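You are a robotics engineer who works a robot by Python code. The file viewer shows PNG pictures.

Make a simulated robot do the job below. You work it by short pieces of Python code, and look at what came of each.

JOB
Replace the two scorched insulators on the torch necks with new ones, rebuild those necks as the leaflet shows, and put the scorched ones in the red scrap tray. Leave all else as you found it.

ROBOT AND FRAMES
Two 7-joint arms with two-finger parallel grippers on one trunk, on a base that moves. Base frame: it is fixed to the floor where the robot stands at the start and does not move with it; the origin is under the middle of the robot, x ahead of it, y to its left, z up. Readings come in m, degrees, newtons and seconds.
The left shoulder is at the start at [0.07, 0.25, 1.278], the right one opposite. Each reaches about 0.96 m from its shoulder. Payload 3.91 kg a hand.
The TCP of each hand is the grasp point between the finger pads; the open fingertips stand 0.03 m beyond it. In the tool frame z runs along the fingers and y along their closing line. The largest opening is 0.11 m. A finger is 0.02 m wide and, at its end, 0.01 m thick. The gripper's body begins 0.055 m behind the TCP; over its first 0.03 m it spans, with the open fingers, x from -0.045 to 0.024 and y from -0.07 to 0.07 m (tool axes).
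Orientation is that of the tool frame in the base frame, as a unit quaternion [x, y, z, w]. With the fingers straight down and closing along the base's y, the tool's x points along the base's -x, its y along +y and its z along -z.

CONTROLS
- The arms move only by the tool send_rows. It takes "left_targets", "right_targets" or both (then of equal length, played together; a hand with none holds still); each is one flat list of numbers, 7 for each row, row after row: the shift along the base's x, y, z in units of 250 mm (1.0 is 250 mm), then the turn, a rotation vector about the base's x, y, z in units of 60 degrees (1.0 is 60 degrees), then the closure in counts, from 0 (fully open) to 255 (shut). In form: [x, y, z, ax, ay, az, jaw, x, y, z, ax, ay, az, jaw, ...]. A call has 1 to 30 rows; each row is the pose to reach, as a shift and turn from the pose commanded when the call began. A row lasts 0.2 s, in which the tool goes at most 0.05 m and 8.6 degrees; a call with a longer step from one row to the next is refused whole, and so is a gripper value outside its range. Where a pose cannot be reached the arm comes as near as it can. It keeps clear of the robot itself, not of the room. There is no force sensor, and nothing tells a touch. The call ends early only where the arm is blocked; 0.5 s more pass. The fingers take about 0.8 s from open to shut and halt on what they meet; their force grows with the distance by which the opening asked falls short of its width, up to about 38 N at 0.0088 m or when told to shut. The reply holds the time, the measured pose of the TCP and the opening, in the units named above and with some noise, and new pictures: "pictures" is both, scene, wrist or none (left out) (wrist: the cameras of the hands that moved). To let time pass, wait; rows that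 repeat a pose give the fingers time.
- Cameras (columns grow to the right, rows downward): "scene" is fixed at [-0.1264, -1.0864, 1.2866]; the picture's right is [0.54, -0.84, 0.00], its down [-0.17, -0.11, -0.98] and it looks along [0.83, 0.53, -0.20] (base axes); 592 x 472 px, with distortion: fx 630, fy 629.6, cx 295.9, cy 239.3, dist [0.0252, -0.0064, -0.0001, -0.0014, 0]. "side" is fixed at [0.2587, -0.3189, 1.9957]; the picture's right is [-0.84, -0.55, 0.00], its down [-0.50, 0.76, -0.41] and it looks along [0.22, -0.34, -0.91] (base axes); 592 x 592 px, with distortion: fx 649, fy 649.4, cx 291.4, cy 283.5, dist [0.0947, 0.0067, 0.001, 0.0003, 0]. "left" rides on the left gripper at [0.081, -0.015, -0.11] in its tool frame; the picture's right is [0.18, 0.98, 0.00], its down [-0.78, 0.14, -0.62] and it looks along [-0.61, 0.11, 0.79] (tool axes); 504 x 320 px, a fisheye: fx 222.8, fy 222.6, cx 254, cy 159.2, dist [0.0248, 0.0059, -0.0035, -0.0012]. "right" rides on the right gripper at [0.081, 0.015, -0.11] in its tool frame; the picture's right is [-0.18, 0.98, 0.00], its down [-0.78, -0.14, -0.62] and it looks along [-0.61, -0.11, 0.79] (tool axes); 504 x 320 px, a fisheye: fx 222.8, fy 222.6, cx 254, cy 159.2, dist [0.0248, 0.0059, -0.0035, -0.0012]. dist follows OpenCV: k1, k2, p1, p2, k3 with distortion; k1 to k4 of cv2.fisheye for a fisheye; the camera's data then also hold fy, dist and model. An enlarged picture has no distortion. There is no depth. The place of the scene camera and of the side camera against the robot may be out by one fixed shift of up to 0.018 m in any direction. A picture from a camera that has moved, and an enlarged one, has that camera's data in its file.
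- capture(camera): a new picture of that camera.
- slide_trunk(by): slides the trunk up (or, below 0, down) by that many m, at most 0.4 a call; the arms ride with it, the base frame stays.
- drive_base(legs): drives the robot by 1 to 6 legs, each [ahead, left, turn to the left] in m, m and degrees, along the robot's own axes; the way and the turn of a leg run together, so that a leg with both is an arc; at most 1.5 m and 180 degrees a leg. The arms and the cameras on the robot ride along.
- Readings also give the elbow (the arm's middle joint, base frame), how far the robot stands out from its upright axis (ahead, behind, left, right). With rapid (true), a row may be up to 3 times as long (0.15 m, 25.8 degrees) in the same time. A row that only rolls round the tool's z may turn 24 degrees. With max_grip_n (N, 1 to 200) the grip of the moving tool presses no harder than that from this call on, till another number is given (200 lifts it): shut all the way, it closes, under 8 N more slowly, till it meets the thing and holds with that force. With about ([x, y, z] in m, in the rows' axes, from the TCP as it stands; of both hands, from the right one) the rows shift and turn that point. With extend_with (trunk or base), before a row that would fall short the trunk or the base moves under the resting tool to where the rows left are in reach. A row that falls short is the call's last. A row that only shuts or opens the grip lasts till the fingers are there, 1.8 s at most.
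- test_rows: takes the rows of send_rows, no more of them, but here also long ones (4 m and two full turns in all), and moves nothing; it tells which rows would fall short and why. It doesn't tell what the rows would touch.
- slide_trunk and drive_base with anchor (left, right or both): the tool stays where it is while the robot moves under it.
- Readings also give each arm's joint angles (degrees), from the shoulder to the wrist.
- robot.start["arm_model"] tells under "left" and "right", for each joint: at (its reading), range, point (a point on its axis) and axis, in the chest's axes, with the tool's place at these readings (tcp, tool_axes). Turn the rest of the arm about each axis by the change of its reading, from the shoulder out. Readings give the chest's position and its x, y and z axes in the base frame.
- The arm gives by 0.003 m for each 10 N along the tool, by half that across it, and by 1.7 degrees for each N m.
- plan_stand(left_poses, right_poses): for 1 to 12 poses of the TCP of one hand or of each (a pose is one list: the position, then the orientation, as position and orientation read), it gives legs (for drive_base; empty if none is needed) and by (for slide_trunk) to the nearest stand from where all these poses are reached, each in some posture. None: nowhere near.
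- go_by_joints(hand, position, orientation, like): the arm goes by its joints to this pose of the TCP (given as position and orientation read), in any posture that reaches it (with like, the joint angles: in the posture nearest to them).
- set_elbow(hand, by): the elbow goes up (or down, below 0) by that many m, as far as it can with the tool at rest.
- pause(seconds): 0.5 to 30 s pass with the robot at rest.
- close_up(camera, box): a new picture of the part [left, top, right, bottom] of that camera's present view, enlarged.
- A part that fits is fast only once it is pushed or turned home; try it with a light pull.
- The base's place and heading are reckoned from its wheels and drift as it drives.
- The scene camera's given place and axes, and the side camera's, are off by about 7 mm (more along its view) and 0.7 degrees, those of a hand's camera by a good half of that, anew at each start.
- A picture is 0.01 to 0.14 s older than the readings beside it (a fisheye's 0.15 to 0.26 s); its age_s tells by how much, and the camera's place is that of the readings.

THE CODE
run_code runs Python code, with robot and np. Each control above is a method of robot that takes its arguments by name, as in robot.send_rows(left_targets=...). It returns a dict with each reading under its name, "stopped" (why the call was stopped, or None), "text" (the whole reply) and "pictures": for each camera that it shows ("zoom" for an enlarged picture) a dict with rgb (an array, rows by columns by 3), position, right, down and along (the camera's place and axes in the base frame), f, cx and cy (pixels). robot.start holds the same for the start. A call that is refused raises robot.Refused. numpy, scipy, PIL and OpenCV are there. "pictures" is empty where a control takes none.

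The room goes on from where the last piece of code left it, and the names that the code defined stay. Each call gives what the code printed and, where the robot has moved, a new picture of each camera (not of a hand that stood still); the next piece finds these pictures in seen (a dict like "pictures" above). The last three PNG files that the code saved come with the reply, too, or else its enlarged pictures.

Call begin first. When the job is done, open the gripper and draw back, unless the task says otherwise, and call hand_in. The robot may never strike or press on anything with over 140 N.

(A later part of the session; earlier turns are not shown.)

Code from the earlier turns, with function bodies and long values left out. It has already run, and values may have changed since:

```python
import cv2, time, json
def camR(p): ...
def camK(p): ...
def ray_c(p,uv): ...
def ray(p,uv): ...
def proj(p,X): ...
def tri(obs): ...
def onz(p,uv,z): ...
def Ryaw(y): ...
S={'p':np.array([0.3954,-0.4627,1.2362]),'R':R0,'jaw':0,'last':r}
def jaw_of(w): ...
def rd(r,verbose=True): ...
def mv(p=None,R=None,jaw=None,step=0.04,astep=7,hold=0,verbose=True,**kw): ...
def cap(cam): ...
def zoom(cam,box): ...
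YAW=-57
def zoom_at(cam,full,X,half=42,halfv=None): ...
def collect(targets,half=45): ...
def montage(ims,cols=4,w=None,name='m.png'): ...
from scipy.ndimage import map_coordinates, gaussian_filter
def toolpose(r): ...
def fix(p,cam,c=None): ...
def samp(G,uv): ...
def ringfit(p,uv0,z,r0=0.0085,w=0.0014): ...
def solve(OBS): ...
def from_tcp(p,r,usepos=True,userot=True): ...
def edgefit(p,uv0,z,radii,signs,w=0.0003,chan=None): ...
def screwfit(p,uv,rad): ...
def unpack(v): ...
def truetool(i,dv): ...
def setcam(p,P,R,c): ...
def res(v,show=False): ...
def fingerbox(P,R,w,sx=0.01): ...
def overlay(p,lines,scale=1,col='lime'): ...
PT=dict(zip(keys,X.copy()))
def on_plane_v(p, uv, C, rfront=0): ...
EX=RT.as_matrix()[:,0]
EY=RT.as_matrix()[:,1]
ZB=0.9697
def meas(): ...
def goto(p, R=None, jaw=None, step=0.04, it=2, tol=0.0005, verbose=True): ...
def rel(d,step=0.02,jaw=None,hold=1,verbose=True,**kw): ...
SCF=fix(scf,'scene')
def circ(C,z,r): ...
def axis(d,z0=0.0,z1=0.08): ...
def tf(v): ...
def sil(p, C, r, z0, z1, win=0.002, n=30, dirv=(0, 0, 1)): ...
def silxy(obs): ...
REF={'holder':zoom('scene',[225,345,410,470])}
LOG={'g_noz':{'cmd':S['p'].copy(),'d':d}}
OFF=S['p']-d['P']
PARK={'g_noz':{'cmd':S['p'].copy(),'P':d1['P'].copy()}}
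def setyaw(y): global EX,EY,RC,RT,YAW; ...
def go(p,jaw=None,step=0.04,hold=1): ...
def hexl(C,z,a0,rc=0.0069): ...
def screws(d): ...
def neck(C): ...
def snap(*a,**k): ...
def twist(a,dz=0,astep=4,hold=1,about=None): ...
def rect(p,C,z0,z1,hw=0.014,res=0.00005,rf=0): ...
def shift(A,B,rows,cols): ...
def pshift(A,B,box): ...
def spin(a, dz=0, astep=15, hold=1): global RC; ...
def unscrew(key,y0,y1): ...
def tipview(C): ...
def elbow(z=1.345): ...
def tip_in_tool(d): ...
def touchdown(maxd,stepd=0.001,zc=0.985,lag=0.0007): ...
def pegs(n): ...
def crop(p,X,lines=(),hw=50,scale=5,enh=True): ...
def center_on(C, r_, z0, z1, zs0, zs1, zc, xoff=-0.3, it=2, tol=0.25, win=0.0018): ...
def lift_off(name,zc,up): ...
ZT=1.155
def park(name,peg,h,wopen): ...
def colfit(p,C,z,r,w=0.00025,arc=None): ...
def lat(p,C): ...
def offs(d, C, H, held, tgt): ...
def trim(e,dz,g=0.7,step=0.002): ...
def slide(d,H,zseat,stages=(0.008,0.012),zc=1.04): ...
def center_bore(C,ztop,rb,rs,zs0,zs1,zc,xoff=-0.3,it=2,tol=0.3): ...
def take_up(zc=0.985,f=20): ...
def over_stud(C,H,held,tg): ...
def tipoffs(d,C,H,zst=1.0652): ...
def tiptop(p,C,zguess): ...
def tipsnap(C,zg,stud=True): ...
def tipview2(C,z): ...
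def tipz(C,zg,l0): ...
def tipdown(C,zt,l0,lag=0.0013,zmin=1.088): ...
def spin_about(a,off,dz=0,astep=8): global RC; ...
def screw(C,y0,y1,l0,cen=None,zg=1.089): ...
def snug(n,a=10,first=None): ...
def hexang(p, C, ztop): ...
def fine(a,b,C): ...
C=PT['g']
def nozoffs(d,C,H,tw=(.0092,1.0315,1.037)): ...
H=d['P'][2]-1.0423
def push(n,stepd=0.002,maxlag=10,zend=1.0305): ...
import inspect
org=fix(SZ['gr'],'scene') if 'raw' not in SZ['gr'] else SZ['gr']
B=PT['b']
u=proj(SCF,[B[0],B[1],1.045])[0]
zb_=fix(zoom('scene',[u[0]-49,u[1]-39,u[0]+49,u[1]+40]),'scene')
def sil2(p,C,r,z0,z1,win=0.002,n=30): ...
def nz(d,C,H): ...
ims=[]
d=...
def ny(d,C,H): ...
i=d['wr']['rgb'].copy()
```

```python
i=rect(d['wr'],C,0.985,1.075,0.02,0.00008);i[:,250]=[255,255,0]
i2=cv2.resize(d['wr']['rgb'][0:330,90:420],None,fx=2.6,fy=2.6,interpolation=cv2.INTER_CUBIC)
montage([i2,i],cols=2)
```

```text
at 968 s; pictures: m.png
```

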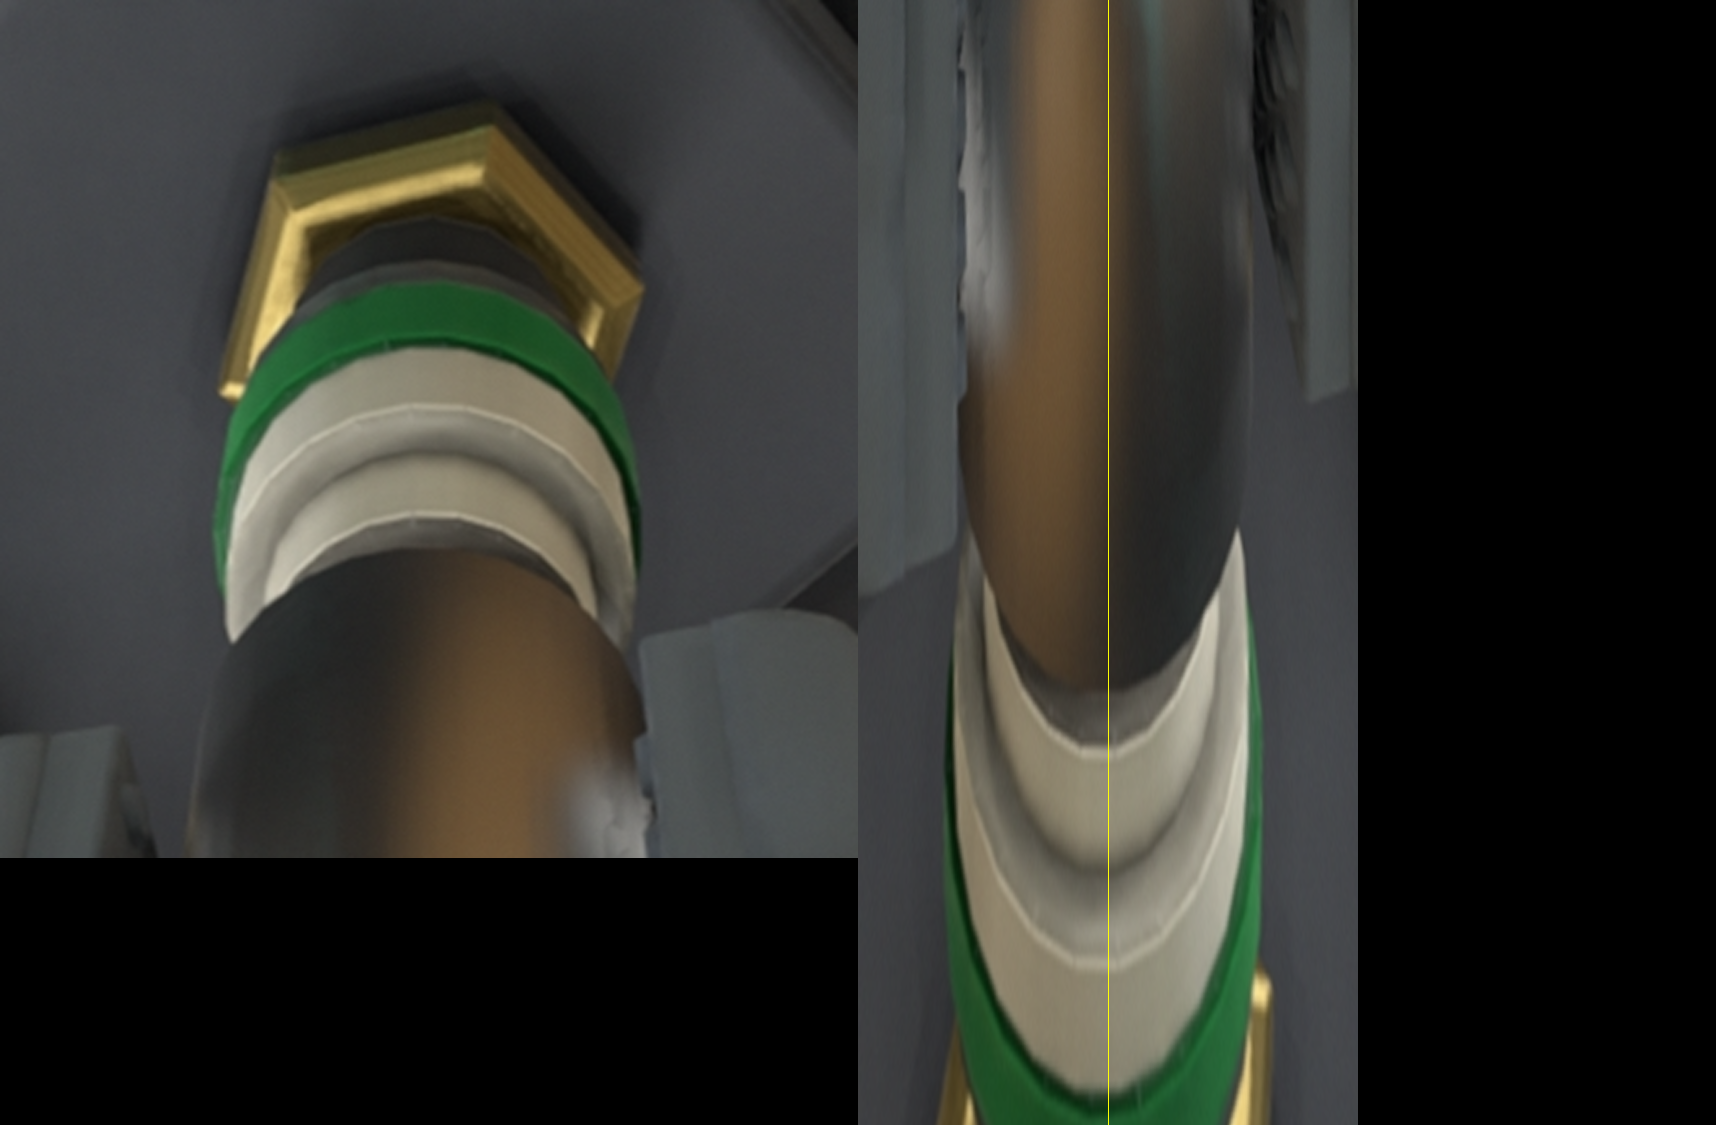

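```python
rel(EY*0.0003+EX*0.00005+np.array([0,0,-0.002]),step=0.001,verbose=False);ims=[]
for k in range(4):
    d=snap(zc=1.045,wz=1.04);nz(d,C,H);ny(d,C,H)
    i=rect(d['sc'],C,1.015,1.065,0.02,0.0001);i[:,200]=[255,255,0];ims.append(i)
    if k<3: rel([0,0,-0.002],step=0.001,verbose=False)
i=rect(d['wr'],C,1.005,1.055,0.02,0.0001);i[:,200]=[255,255,0]
montage(ims[1:]+[i],cols=4)
```

```text
snap P [ 0.4802 -0.6697  1.0897] P-cmd [-0.13  0.26  1.65] q 140 tilt [-0.45 -0.27  0.16]
   underside 1.0471 nozzle (np.float64(-0.32), (44, 22)) flange (np.float64(-0.4), (16, 25)) hand lag tool [0.29 0.03] z 1.65
   wrist: nozzle (np.float64(-0.72), (8, 11)) flange (np.float64(-0.84), (40, 63)) ring (np.float64(-0.56), (31, 20))
snap P [ 0.4797 -0.6697  1.0889] P-cmd [-0.59  0.21  2.81] q 140 tilt [-0.46 -0.08  0.17]
   underside 1.0463 nozzle (np.float64(-0.52), (37, 23)) flange (np.float64(-0.4), (16, 25)) hand lag tool [ 0.49 -0.38] z 2.81
   wrist: nozzle (np.float64(-0.08), (10, 12)) flange (np.float64(-0.28), (42, 71)) ring (np.float64(0.0), (32, 22))
snap P [ 0.48   -0.6701  1.0873] P-cmd [-0.31 -0.17  3.21] q 138 tilt [-0.34 -0.1   0.17]
   underside 1.0447 nozzle (np.float64(-0.12), (36, 30)) flange (np.float64(-0.4), (15, 24)) hand lag tool [ 0.03 -0.35] z 3.21
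   wrist: nozzle (np.float64(0.28), (9, 4)) flange (np.float64(-0.24), (40, 56)) ring (np.float64(0.08), (31, 20))
snap P [ 0.48   -0.6701  1.087 ] P-cmd [-0.26 -0.19  4.9 ] q 140 tilt [-0.33 -0.11  0.17]
   underside 1.0444 nozzle (np.float64(-0.08), (35, 29)) flange (np.float64(-0.4), (15, 24)) hand lag tool [-0.02 -0.32] z 4.9
   wrist: nozzle (np.float64(-0.28), (4, 10)) flange (np.float64(-0.2), (33, 63)) ring (np.float64(0.08), (32, 20))
at 973 s; pictures: scene, side, m.png
```

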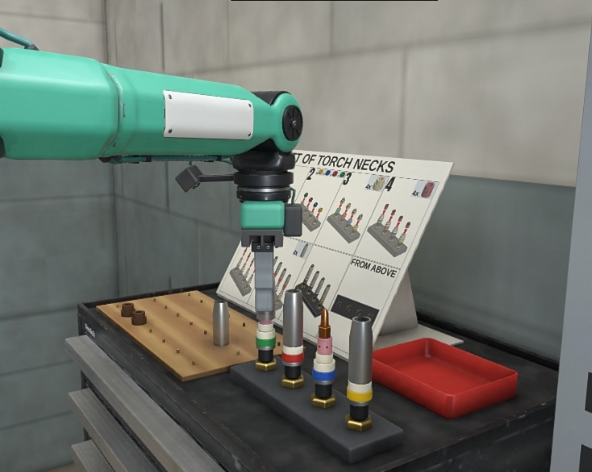

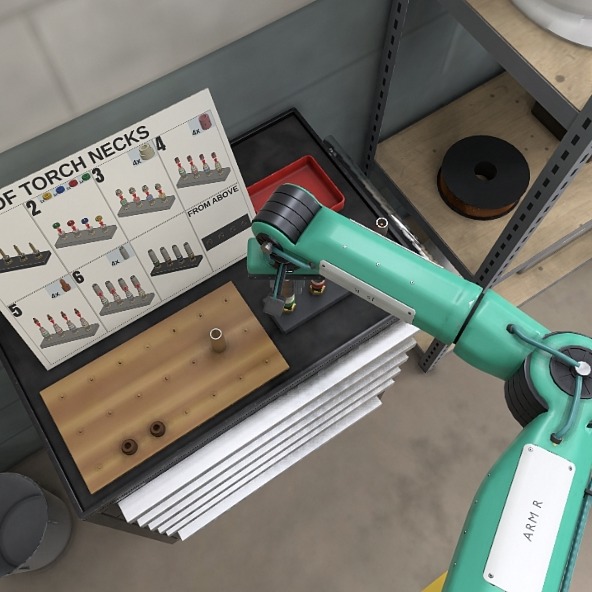

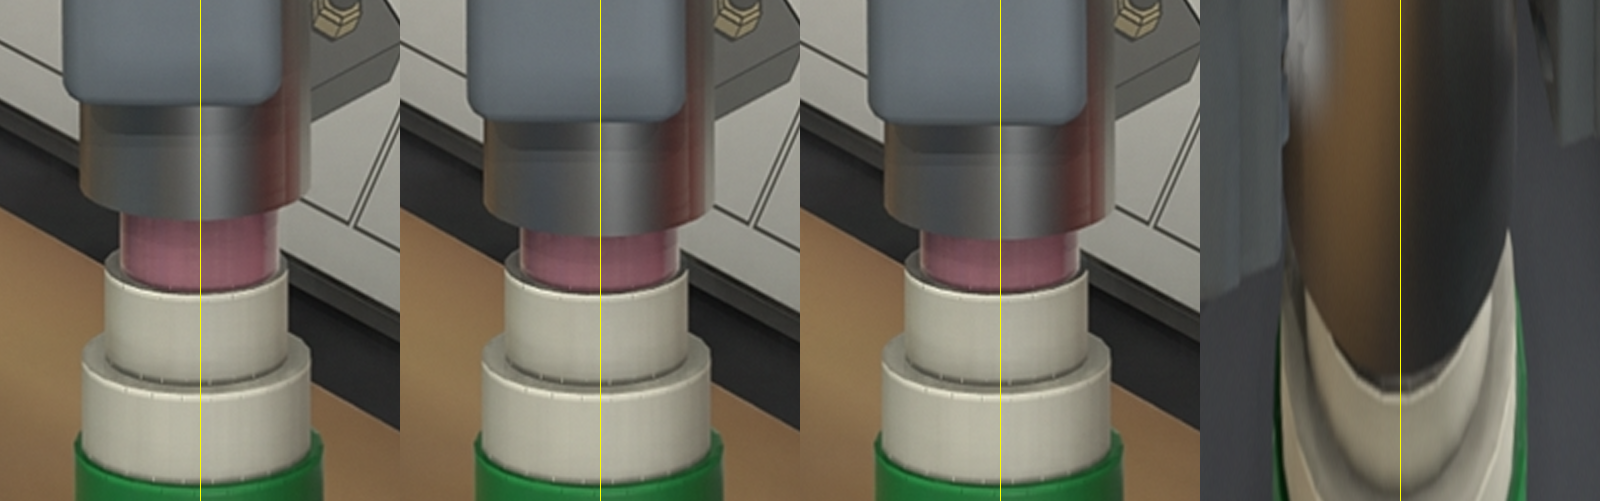

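```python
def sx(d,C,H):
    zb=d['P'][2]-H;return sil2(d['sc'],C,.0115,zb+.001,zb+.009)[0]-sil2(d['sc'],C,.0115,1.023,1.028)[0]
ims=[]
rel(EX*0.0004,step=0.001,verbose=False)
for k in range(4):
    rel([0,0,-0.0015],step=0.0005,verbose=False)
    d=snap(zc=1.045,wz=1.04);nz(d,C,H);ny(d,C,H)
    i=rect(d['sc'],C,1.015,1.065,0.02,0.0001);i[:,200]=[255,255,0];ims.append(i)
    if d['P'][2]-H<1.0405:break
i=rect(d['wr'],C,1.005,1.055,0.02,0.0001);i[:,200]=[255,255,0]
montage(ims[-3:]+[i],cols=4)
```

```text
snap P [ 0.4796 -0.6701  1.0864] P-cmd [-0.46 -0.49  5.8 ] q 136 tilt [-0.49 -0.28  0.13]
   underside 1.0438 nozzle (np.float64(-0.24), (30, 29)) flange (np.float64(-0.4), (15, 25)) hand lag tool [-0.16 -0.65] z 5.8
   wrist: nozzle (np.float64(-0.08), (8, 11)) flange (np.float64(-0.08), (32, 56)) ring (np.float64(0.24), (29, 21))
snap P [ 0.4796 -0.6701  1.0859] P-cmd [-0.45 -0.49  6.82] q 137 tilt [-0.58 -0.31  0.07]
   underside 1.0433 nozzle (np.float64(-0.28), (30, 27)) flange (np.float64(-0.4), (15, 24)) hand lag tool [-0.17 -0.64] z 6.82
   wrist: nozzle (np.float64(-0.08), (8, 12)) flange (np.float64(-0.12), (50, 65)) ring (np.float64(0.2), (33, 25))
snap P [ 0.4796 -0.6699  1.0852] P-cmd [-0.44 -0.34  7.63] q 136 tilt [-0.6  -0.35  0.11]
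   underside 1.0426 nozzle (np.float64(-0.32), (26, 22)) flange (np.float64(-0.4), (11, 25)) hand lag tool [-0.05 -0.55] z 7.63
   wrist: nozzle (np.float64(-0.08), (6, 10)) flange (np.float64(-0.2), (42, 58)) ring (np.float64(0.12), (30, 23))
snap P [ 0.4796 -0.6699  1.0848] P-cmd [-0.46 -0.29  8.67] q 134 tilt [-0.61 -0.36  0.1 ]
   underside 1.0422 nozzle (np.float64(-0.36), (28, 20)) flange (np.float64(-0.4), (11, 26)) hand lag tool [ 0.01 -0.54] z 8.67
   wrist: nozzle (np.float64(-0.12), (6, 11)) flange (np.float64(-0.24), (35, 51)) ring (np.float64(0.08), (31, 26))
at 979 s; pictures: scene, side, m.png
```

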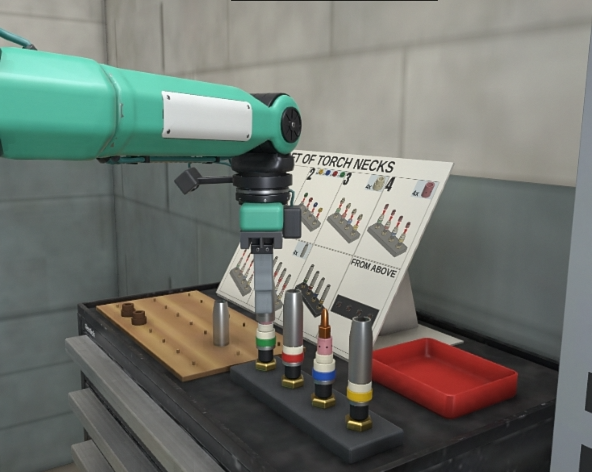

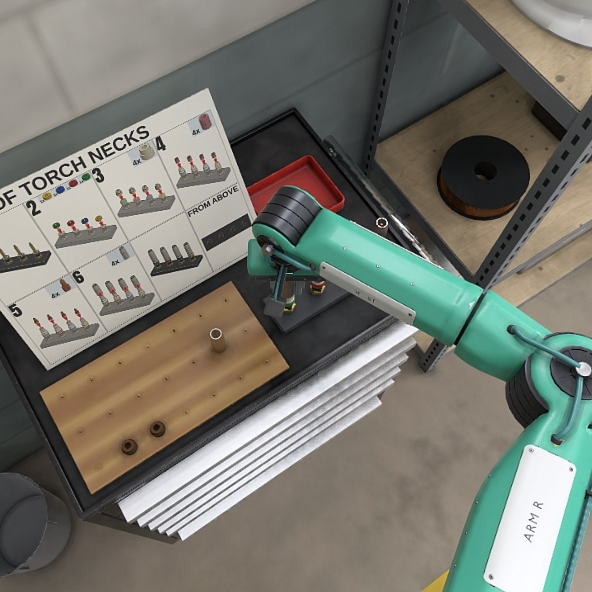

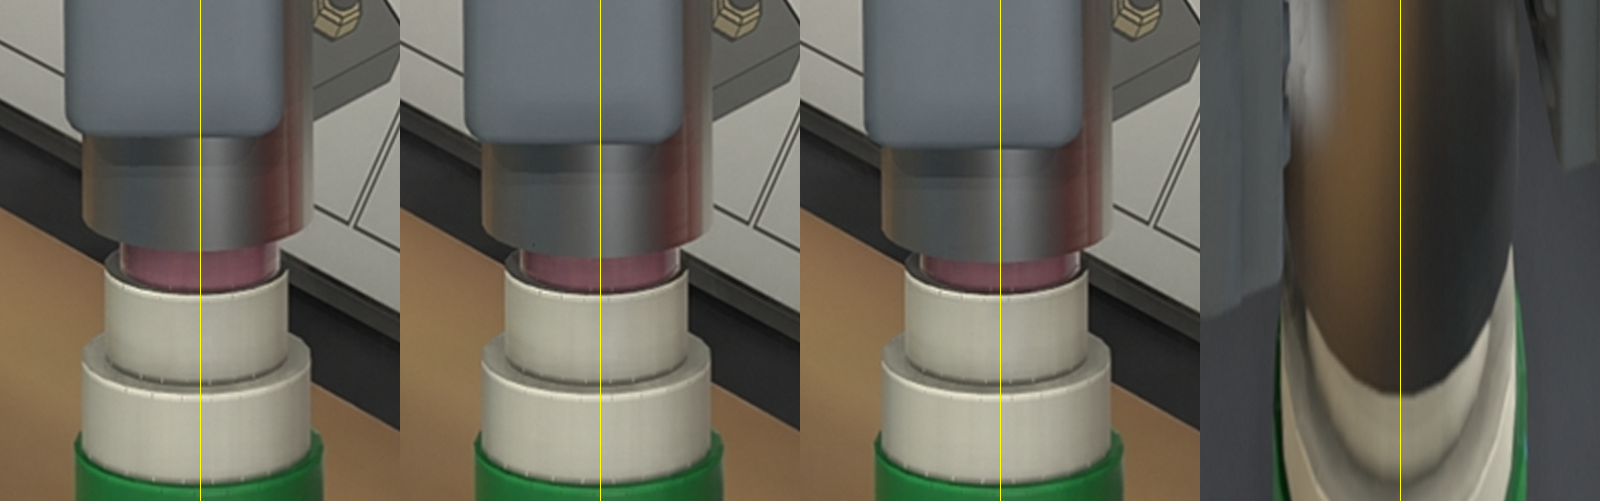

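```python
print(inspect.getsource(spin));print(YAW)
ims=[]
for a in (-5,-5,10):
    spin(a,0,2.5)
    d=snap(zc=1.045,wz=1.04);nz(d,C,H);ny(d,C,H)
    i=rect(d['sc'],C,1.015,1.065,0.02,0.0001);i[:,200]=[255,255,0];ims.append(i)
i=rect(d['wr'],C,1.005,1.055,0.02,0.0001);i[:,200]=[255,255,0]
montage(ims[-3:]+[i],cols=4)
```

```text
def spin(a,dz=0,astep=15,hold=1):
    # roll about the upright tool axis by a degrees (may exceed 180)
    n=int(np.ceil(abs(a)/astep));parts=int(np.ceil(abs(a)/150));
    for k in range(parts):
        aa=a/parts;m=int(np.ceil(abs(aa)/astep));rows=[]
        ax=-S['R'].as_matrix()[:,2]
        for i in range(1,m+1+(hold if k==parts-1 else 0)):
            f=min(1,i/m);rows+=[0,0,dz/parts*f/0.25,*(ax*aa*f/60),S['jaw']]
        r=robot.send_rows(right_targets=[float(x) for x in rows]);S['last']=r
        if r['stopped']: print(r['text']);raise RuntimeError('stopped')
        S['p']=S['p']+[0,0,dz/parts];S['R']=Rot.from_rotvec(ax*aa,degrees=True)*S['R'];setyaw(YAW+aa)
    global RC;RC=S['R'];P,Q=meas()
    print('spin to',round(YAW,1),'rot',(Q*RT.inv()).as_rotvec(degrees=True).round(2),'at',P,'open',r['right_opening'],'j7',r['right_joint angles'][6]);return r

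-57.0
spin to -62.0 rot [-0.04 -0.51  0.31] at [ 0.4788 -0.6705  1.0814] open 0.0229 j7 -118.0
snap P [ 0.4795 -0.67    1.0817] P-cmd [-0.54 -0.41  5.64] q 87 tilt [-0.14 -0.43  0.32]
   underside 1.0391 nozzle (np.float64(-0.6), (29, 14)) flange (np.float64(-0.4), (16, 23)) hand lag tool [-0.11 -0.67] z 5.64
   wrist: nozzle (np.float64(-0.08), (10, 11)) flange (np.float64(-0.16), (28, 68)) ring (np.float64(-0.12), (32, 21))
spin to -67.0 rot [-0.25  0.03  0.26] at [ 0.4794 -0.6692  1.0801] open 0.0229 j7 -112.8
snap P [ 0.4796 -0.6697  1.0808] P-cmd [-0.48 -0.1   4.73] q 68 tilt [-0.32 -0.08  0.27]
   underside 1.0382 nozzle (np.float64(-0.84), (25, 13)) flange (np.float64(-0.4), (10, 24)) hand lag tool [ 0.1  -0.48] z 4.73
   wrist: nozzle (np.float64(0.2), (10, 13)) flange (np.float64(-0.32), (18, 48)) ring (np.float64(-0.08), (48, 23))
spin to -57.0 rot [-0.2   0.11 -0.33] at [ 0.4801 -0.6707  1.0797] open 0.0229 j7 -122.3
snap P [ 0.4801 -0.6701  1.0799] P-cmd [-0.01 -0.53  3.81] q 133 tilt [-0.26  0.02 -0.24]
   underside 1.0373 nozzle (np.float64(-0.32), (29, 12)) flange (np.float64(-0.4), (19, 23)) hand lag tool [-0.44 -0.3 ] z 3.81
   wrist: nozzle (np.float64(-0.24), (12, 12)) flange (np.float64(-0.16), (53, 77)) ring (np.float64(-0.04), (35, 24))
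at 983 s; pictures: scene, right, side, m.png
```

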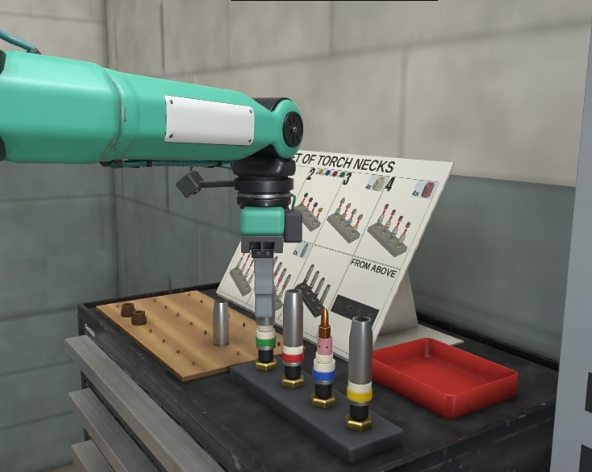

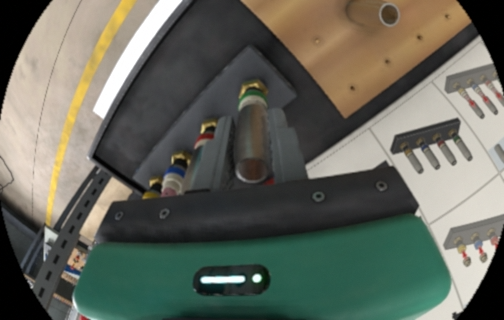

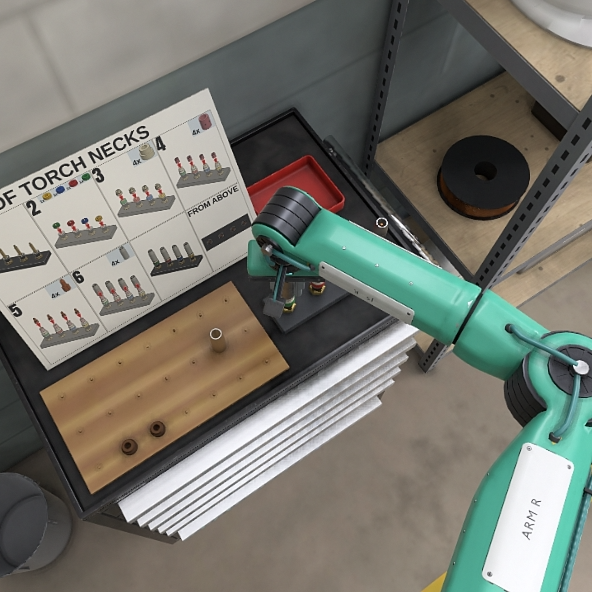

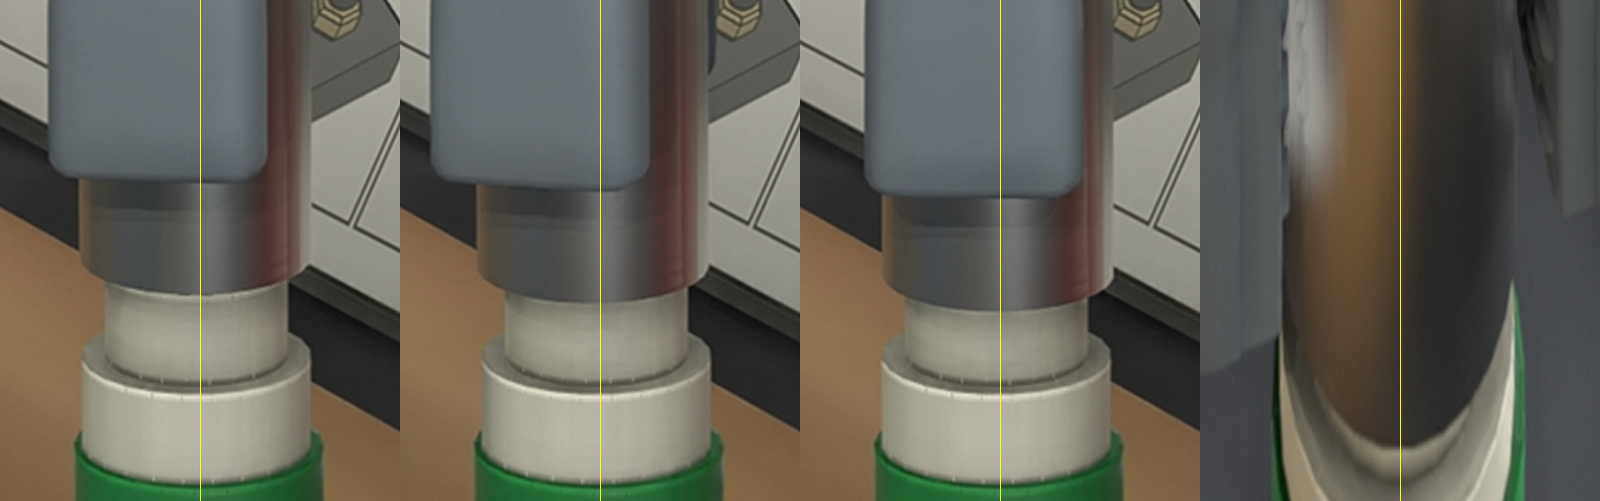

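```python
ims=[]
for k in range(4):
    spin(-5,-0.0015,2.5);spin(5,-0.001,2.5)
    d=snap(zc=1.04,wz=1.035);nz(d,C,H)
    i=rect(d['sc'],C,1.010,1.060,0.02,0.0001);i[:,200]=[255,255,0];ims.append(i)
    if d['P'][2]-H<1.0306 or (d['P']-S['p']+OFF)[2]>0.009:break
montage(ims[-4:],cols=4)
```

```text
spin to -62.0 rot [-0.16 -0.04  0.41] at [ 0.4796 -0.6705  1.0793] open 0.0229 j7 -118.2
spin to -57.0 rot [-0.22 -0.4   0.03] at [ 0.4801 -0.6691  1.0784] open 0.0229 j7 -122.6
snap P [ 0.4798 -0.67    1.0786] P-cmd [-0.27 -0.36  5.05] q 130 tilt [-0.21 -0.43 -0.04]
   underside 1.036 nozzle (np.float64(-0.36), (22, 17)) flange (np.float64(-0.4), (16, 27)) hand lag tool [-0.16 -0.43] z 5.05
spin to -62.0 rot [-0.28 -0.24  0.31] at [ 0.4794 -0.6695  1.0771] open 0.0229 j7 -118.0
spin to -57.0 rot [-0.37 -0.45  0.03] at [ 0.4789 -0.6699  1.0766] open 0.0229 j7 -122.7
snap P [ 0.4797 -0.6702  1.0764] P-cmd [-0.39 -0.62  5.35] q 128 tilt [-0.23 -0.36  0.14]
   underside 1.0338 nozzle (np.float64(-0.08), (18, 30)) flange (np.float64(-0.4), (11, 27)) hand lag tool [-0.31 -0.67] z 5.35
spin to -62.0 rot [-0.12 -0.2   0.56] at [ 0.48   -0.6693  1.0738] open 0.0229 j7 -118.1
spin to -57.0 rot [-0.31 -0.09  0.03] at [ 0.4795 -0.6699  1.0723] open 0.0229 j7 -122.5
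snap P [ 0.48   -0.6702  1.0741] P-cmd [-0.05 -0.57  5.51] q 132 tilt [-0.39 -0.08  0.05]
   underside 1.0315 nozzle (np.float64(-0.04), (17, 62)) flange (np.float64(-0.4), (16, 25)) hand lag tool [-0.45 -0.36] z 5.51
spin to -62.0 rot [-0.08 -0.35  0.41] at [ 0.4796 -0.6702  1.0737] open 0.0229 j7 -118.0
spin to -57.0 rot [-0.16 -0.3  -0.13] at [ 0.4792 -0.6695  1.0711] open 0.0229 j7 -122.4
snap P [ 0.4801 -0.6699  1.0716] P-cmd [ 0.07 -0.29  5.5 ] q 127 tilt [-0.29 -0.23 -0.11]
   underside 1.029 nozzle (np.float64(-0.2), (19, 109)) flange (np.float64(-0.4), (11, 27)) hand lag tool [-0.28 -0.1 ] z 5.5
at 991 s; pictures: scene, right, side, m.png
```

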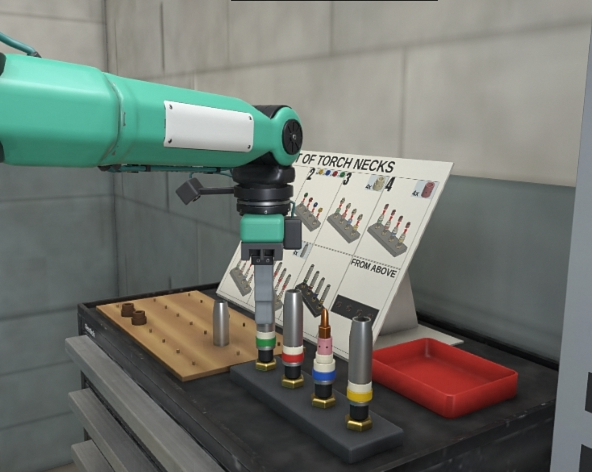

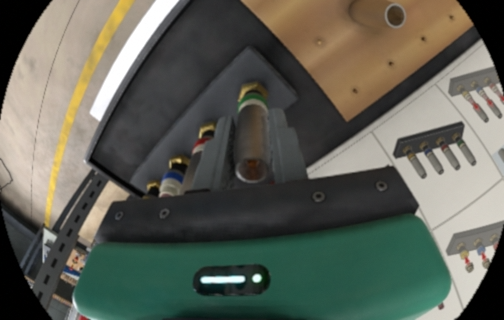

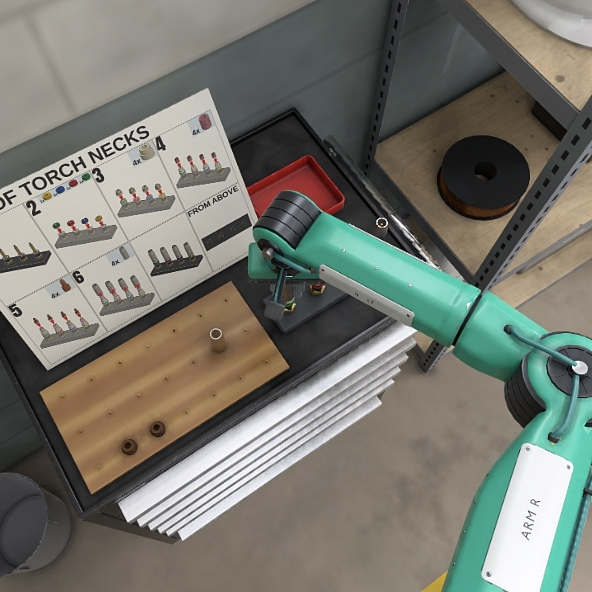

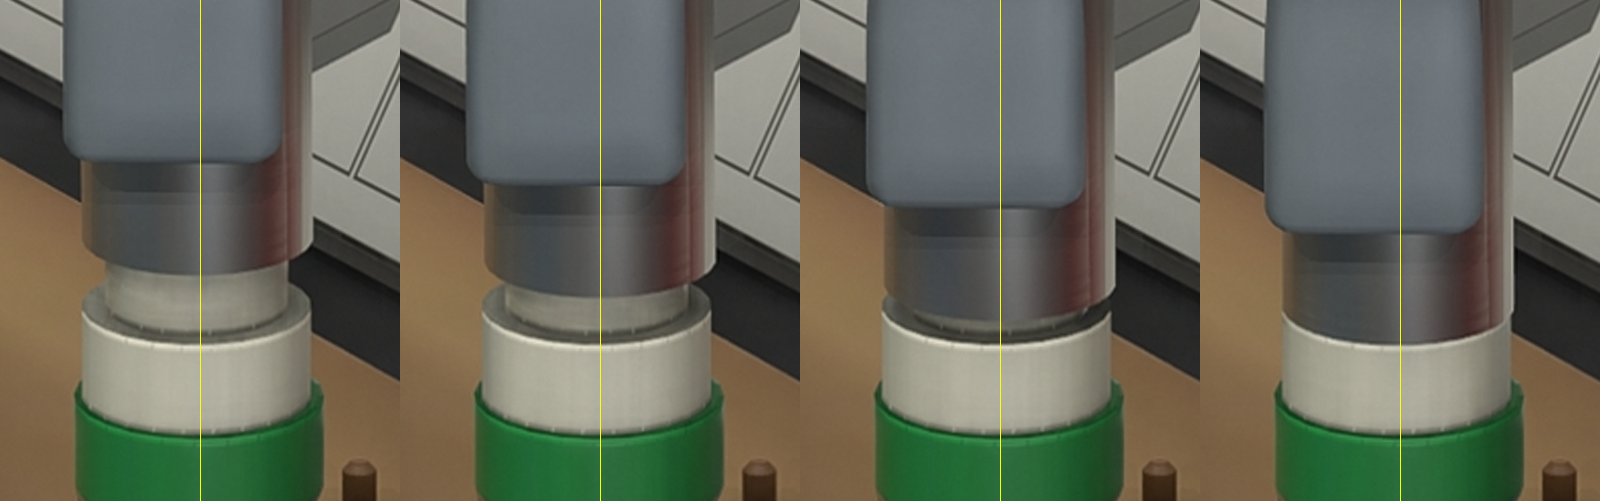

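```python
ims=[]
for dz in (-0.001,0.007,0.0015):
    rel([0,0,dz],step=0.002,verbose=False)
    d=snap(zc=1.04,wz=1.035);nz(d,C,H)
    i=rect(d['sc'],C,1.010,1.060,0.02,0.0001);i[:,200]=[255,255,0];ims.append(i)
i=rect(org,C,1.010,1.060,0.02,0.0001);i[:,200]=[255,255,0];ims.append(i)
montage(ims[-4:],cols=4)
```

```text
snap P [ 0.4801 -0.6699  1.0716] P-cmd [ 0.04 -0.32  6.47] q 128 tilt [-0.35 -0.22 -0.1 ]
   underside 1.029 nozzle (np.float64(-0.2), (19, 105)) flange (np.float64(-0.4), (12, 28)) hand lag tool [-0.29 -0.14] z 6.47
snap P [ 0.4801 -0.6701  1.0716] P-cmd [-0.02 -0.53 -0.47] q 132 tilt [-0.27  0.04 -0.11]
   underside 1.029 nozzle (np.float64(-0.24), (19, 92)) flange (np.float64(-0.4), (11, 26)) hand lag tool [-0.43 -0.31] z -0.47
snap P [ 0.4801 -0.67    1.0717] P-cmd [ 0.06 -0.43 -1.9 ] q 132 tilt [-0.2  -0.05  0.03]
   underside 1.0291 nozzle (np.float64(-0.24), (20, 101)) flange (np.float64(-0.4), (11, 26)) hand lag tool [-0.4  -0.18] z -1.9
at 994 s; pictures: scene, side, m.png
```

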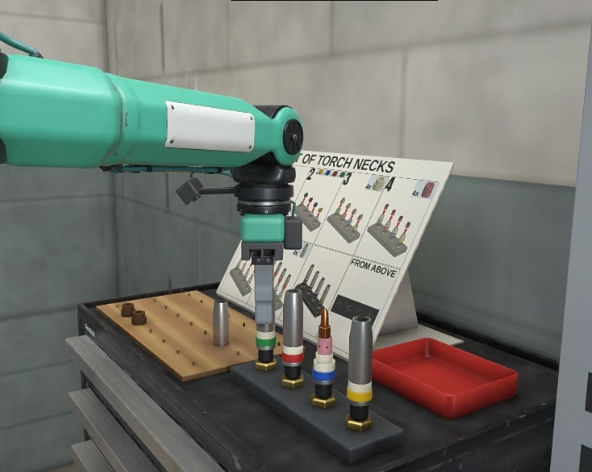

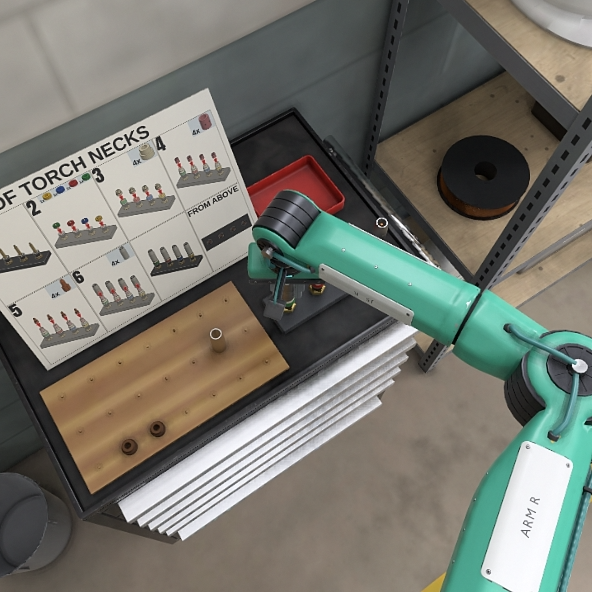

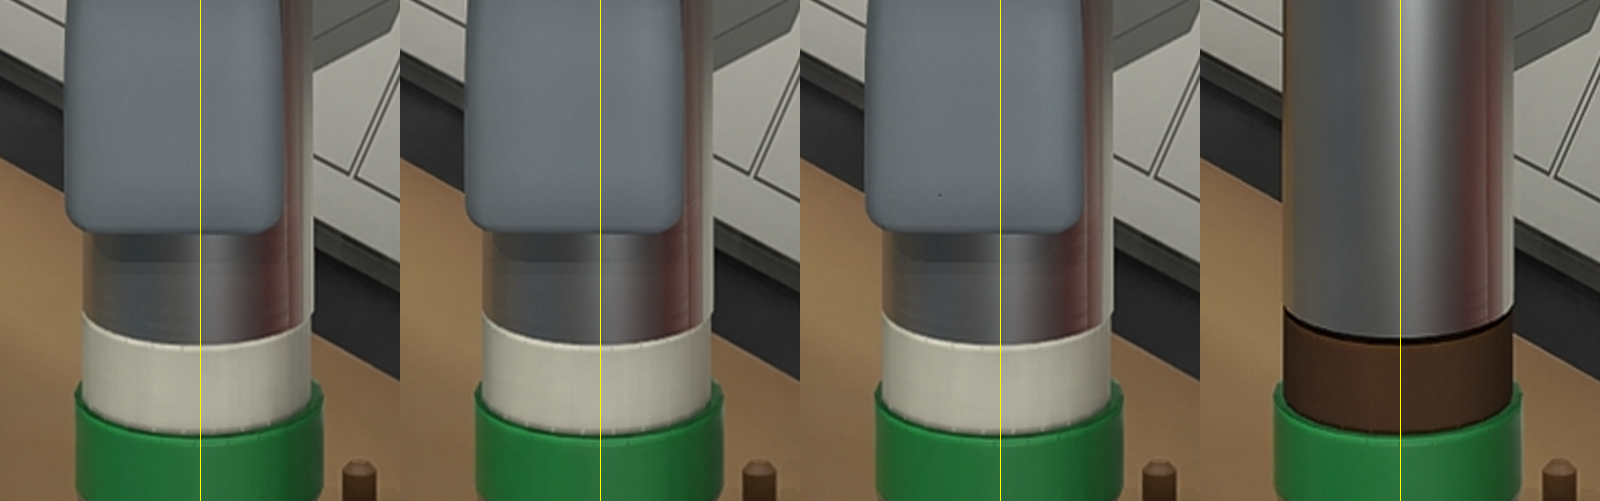

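```python
rel([0,0,-0.002],step=0.002,verbose=False)
rel([0,0,0],jaw=jaw_of(0.038),hold=3)
print(S['last']['right_opening'])
rel([0,0,0.03],step=0.008)
go([C[0],C[1],1.145])
z1=fix(zoom('scene',[235,270,335,350]),'scene')
montage([rect(z1,C,1.01,1.10,0.02,0.0001),rect(org,C,1.01,1.10,0.02,0.0001)],cols=2)
print(pshift(REF['holder'],zoom('scene',[225,345,410,470]),(150,250,450,380)) if True else '')
```

```text
rel [0. 0. 0.] read [0.  0.3 0.1] at [ 0.4793 -0.6693  1.0712] rot [-0.05 -0.1   0.13] open 0.0376 None
0.0376
rel [ 0.  0. 30.] read [ 2.   1.3 30.2] at [ 0.4813 -0.668   1.1014] rot [-0.05 -0.1   0.13] open 0.0376 None
go [ 0.4806 -0.6712  1.145 ] read err [-0.6  1.  -1.6] rot [-0.05 -0.1   0.13] open 0.0376 j [50.6, 86.7, -44.3, 88.0, -92.6, 96.1, -122.7] None
(np.float64(0.0), np.float64(0.0), 0.997)
at 999 s; pictures: scene, right, side, m.png
```

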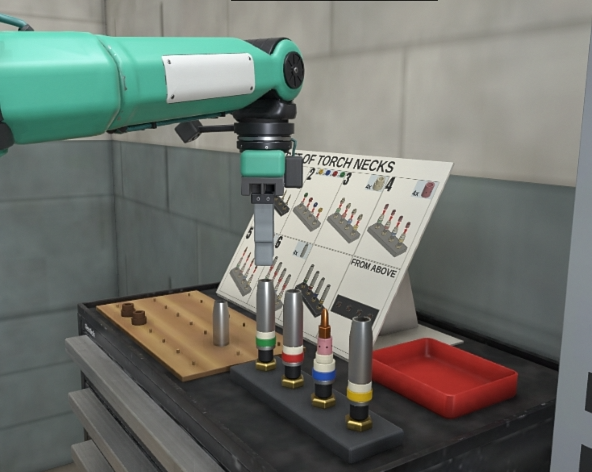

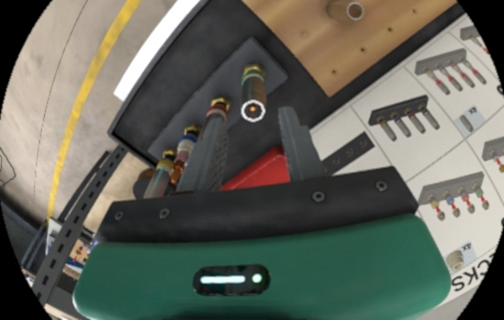

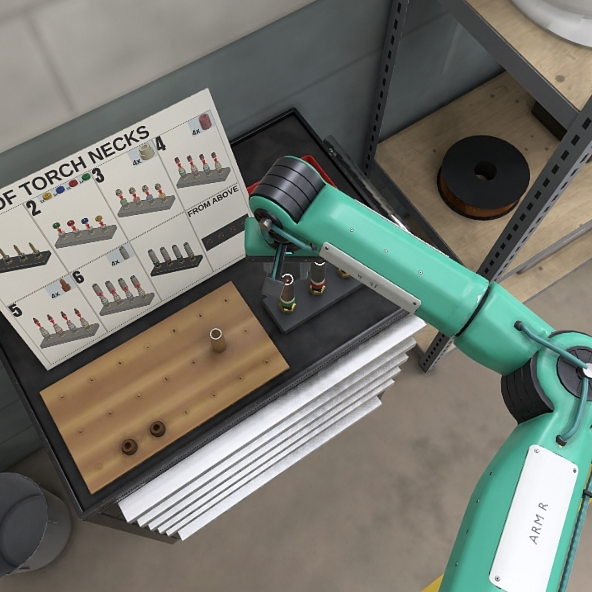

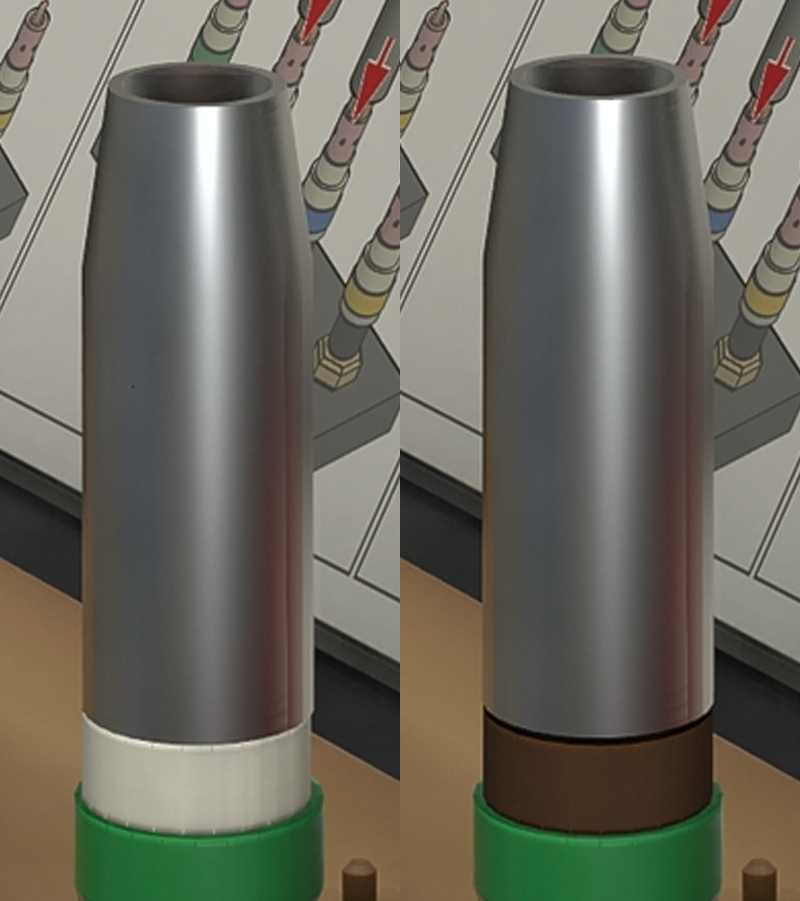

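```python
N=PARK['b_noz']['P'].copy()
go([N[0],N[1],1.145]);go([N[0],N[1],1.072],step=0.02)
zt=ZB+0.062
d=snap(zc=1.02,wz=zt)
uv,rr,q=ringfit(d['wr'],proj(d['wr'],[N[0],N[1],zt])[0],zt,r0=0.008);X=onz(d['wr'],uv,zt);print('rim',X,rr,q,'rim-tool',tf(X[:2]-d['P'][:2]))
print('scene',sil2(d['sc'],X,.0115,0.995,1.008), 'tool vs rim in scene lateral')
montage([overlay(d['wr'],[circ(X,zt,.0088),circ(X,ZB,.0115)]),overlay(d['sc'],[circ(X,zt,.0088),circ(X,ZB+.03,.0115)])],cols=2)
```

```text
go [ 0.5377 -0.5539  1.145 ] read err [-0.8  0.2 -0.2] rot [-0.05 -0.1   0.13] open 0.0376 j [60.3, 75.0, -49.7, 94.7, -96.9, 101.8, -106.6] None
go [ 0.5377 -0.5539  1.072 ] read err [-0.4  1.  -1.6] rot [-0.05 -0.1   0.13] open 0.0376 j [53.4, 75.2, -52.2, 94.3, -98.9, 92.6, -107.0] None
snap P [ 0.5374 -0.5532  1.0717] P-cmd [-0.3   0.72 -0.34] q 130 tilt [-0.13 -0.03  0.08]
rim [ 0.5383 -0.5527  1.0317] 8.243314503550303 359.2565087051194 rim-tool [-0.145  0.977]
scene (np.float64(0.4), (9, 16)) tool vs rim in scene lateral
at 1002 s; pictures: scene, right, side, m.png
```

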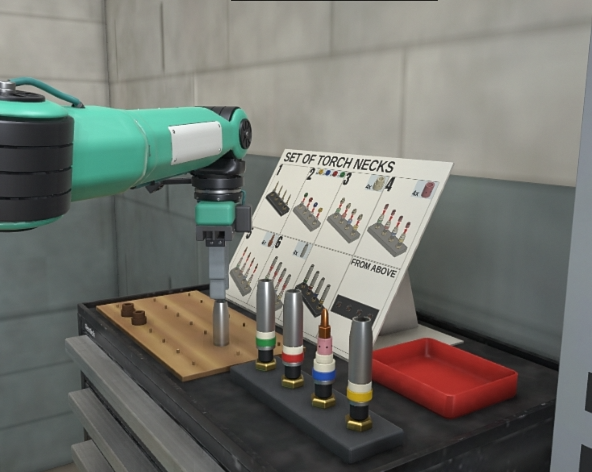

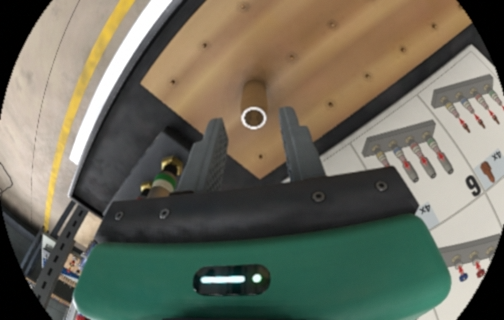

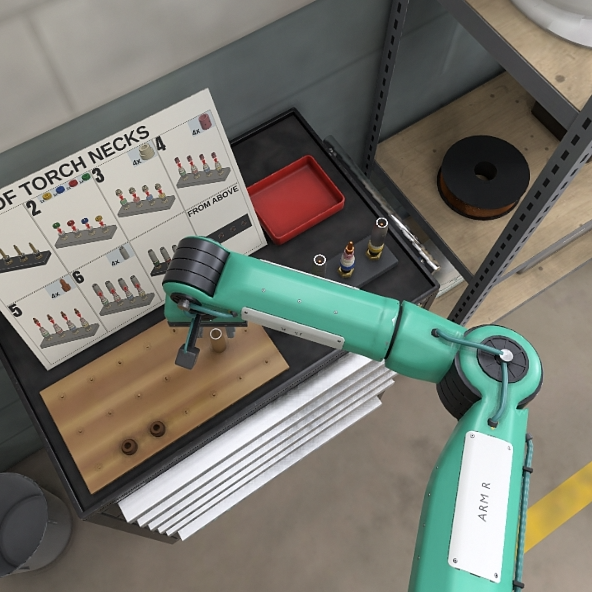

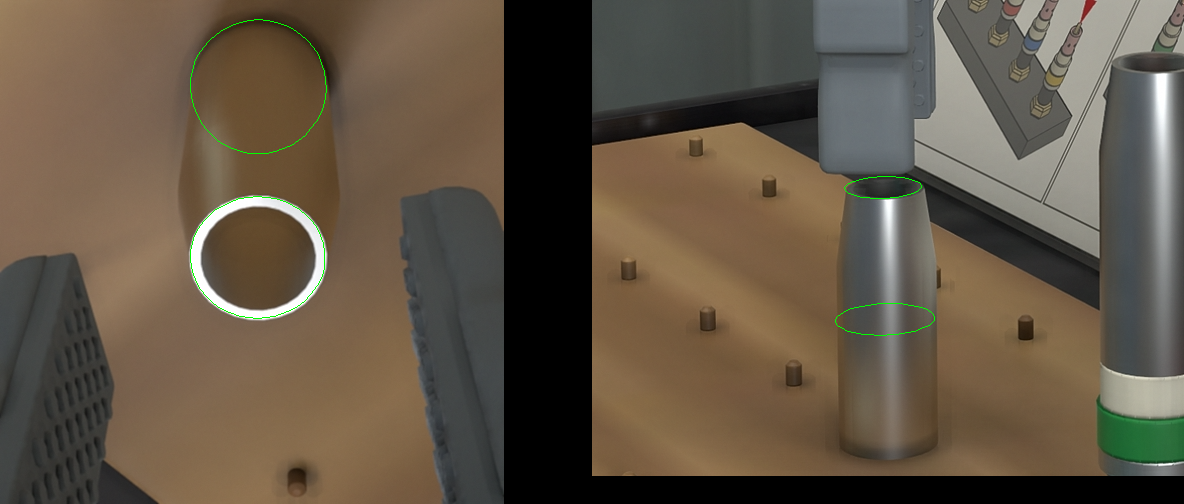

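```python
e=tf(X[:2]-d['P'][:2])+np.array([-0.3,0])
rel(np.r_[(EX*e[0]+EY*e[1])[:2]/1e3,0],verbose=False)
rel([0,0,ZB+0.0435-d['P'][2]],step=0.012)
d=snap(zc=0.985,wz=0.985)
print('scene',sil2(d['sc'],d['P'],.0115,0.974,0.983))
H=take_up(zc=0.985,f=200)
print(S['last']['right_opening'])
d=snap(zc=ZT-H,wz=ZT-H);montage([d['sc'],d['wr']],cols=2)
```

```text
rel [  0.     0.   -58.46] read [ -0.4   0.7 -59.5] at [ 0.5384 -0.5522  1.0129] rot [-0.05 -0.1   0.13] open 0.0376 None
snap P [ 0.538  -0.5524  1.0134] P-cmd [-0.75  1.3  -0.18] q 114 tilt [-0.1  -0.    0.06]
scene (np.float64(-1.72), (4, 1))
rel [0. 0. 0.] read [ 0.2 -0.2 -0.3] at [ 0.5385 -0.5525  1.0125] rot [ 0.15 -0.21  0.28] open 0.0229 None
snap P [ 0.5382 -0.5528  1.013 ] P-cmd [-0.6   0.94 -0.57] q 93 tilt [ 0.1  -0.14  0.31]
hang 0.04326727460071966
rel [ 0.  0. 20.] read [ 1.1 -0.9 19.3] at [ 0.5396 -0.5534  1.0318] rot [ 0.15 -0.21  0.28] open 0.0229 None
go [ 0.5388 -0.5537  1.155 ] read err [-2.  -0.3 -3. ] rot [ 0.1  -0.05  0.28] open 0.0229 j [60.3, 74.7, -48.1, 94.3, -96.8, 103.2, -107.3] None
0.0229
snap P [ 0.5389 -0.5542  1.1542] P-cmd [ 0.16 -0.44 -0.77] q 149 tilt [ 0.07 -0.16  0.34]
at 1010 s; pictures: scene, right, side, m.png
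```

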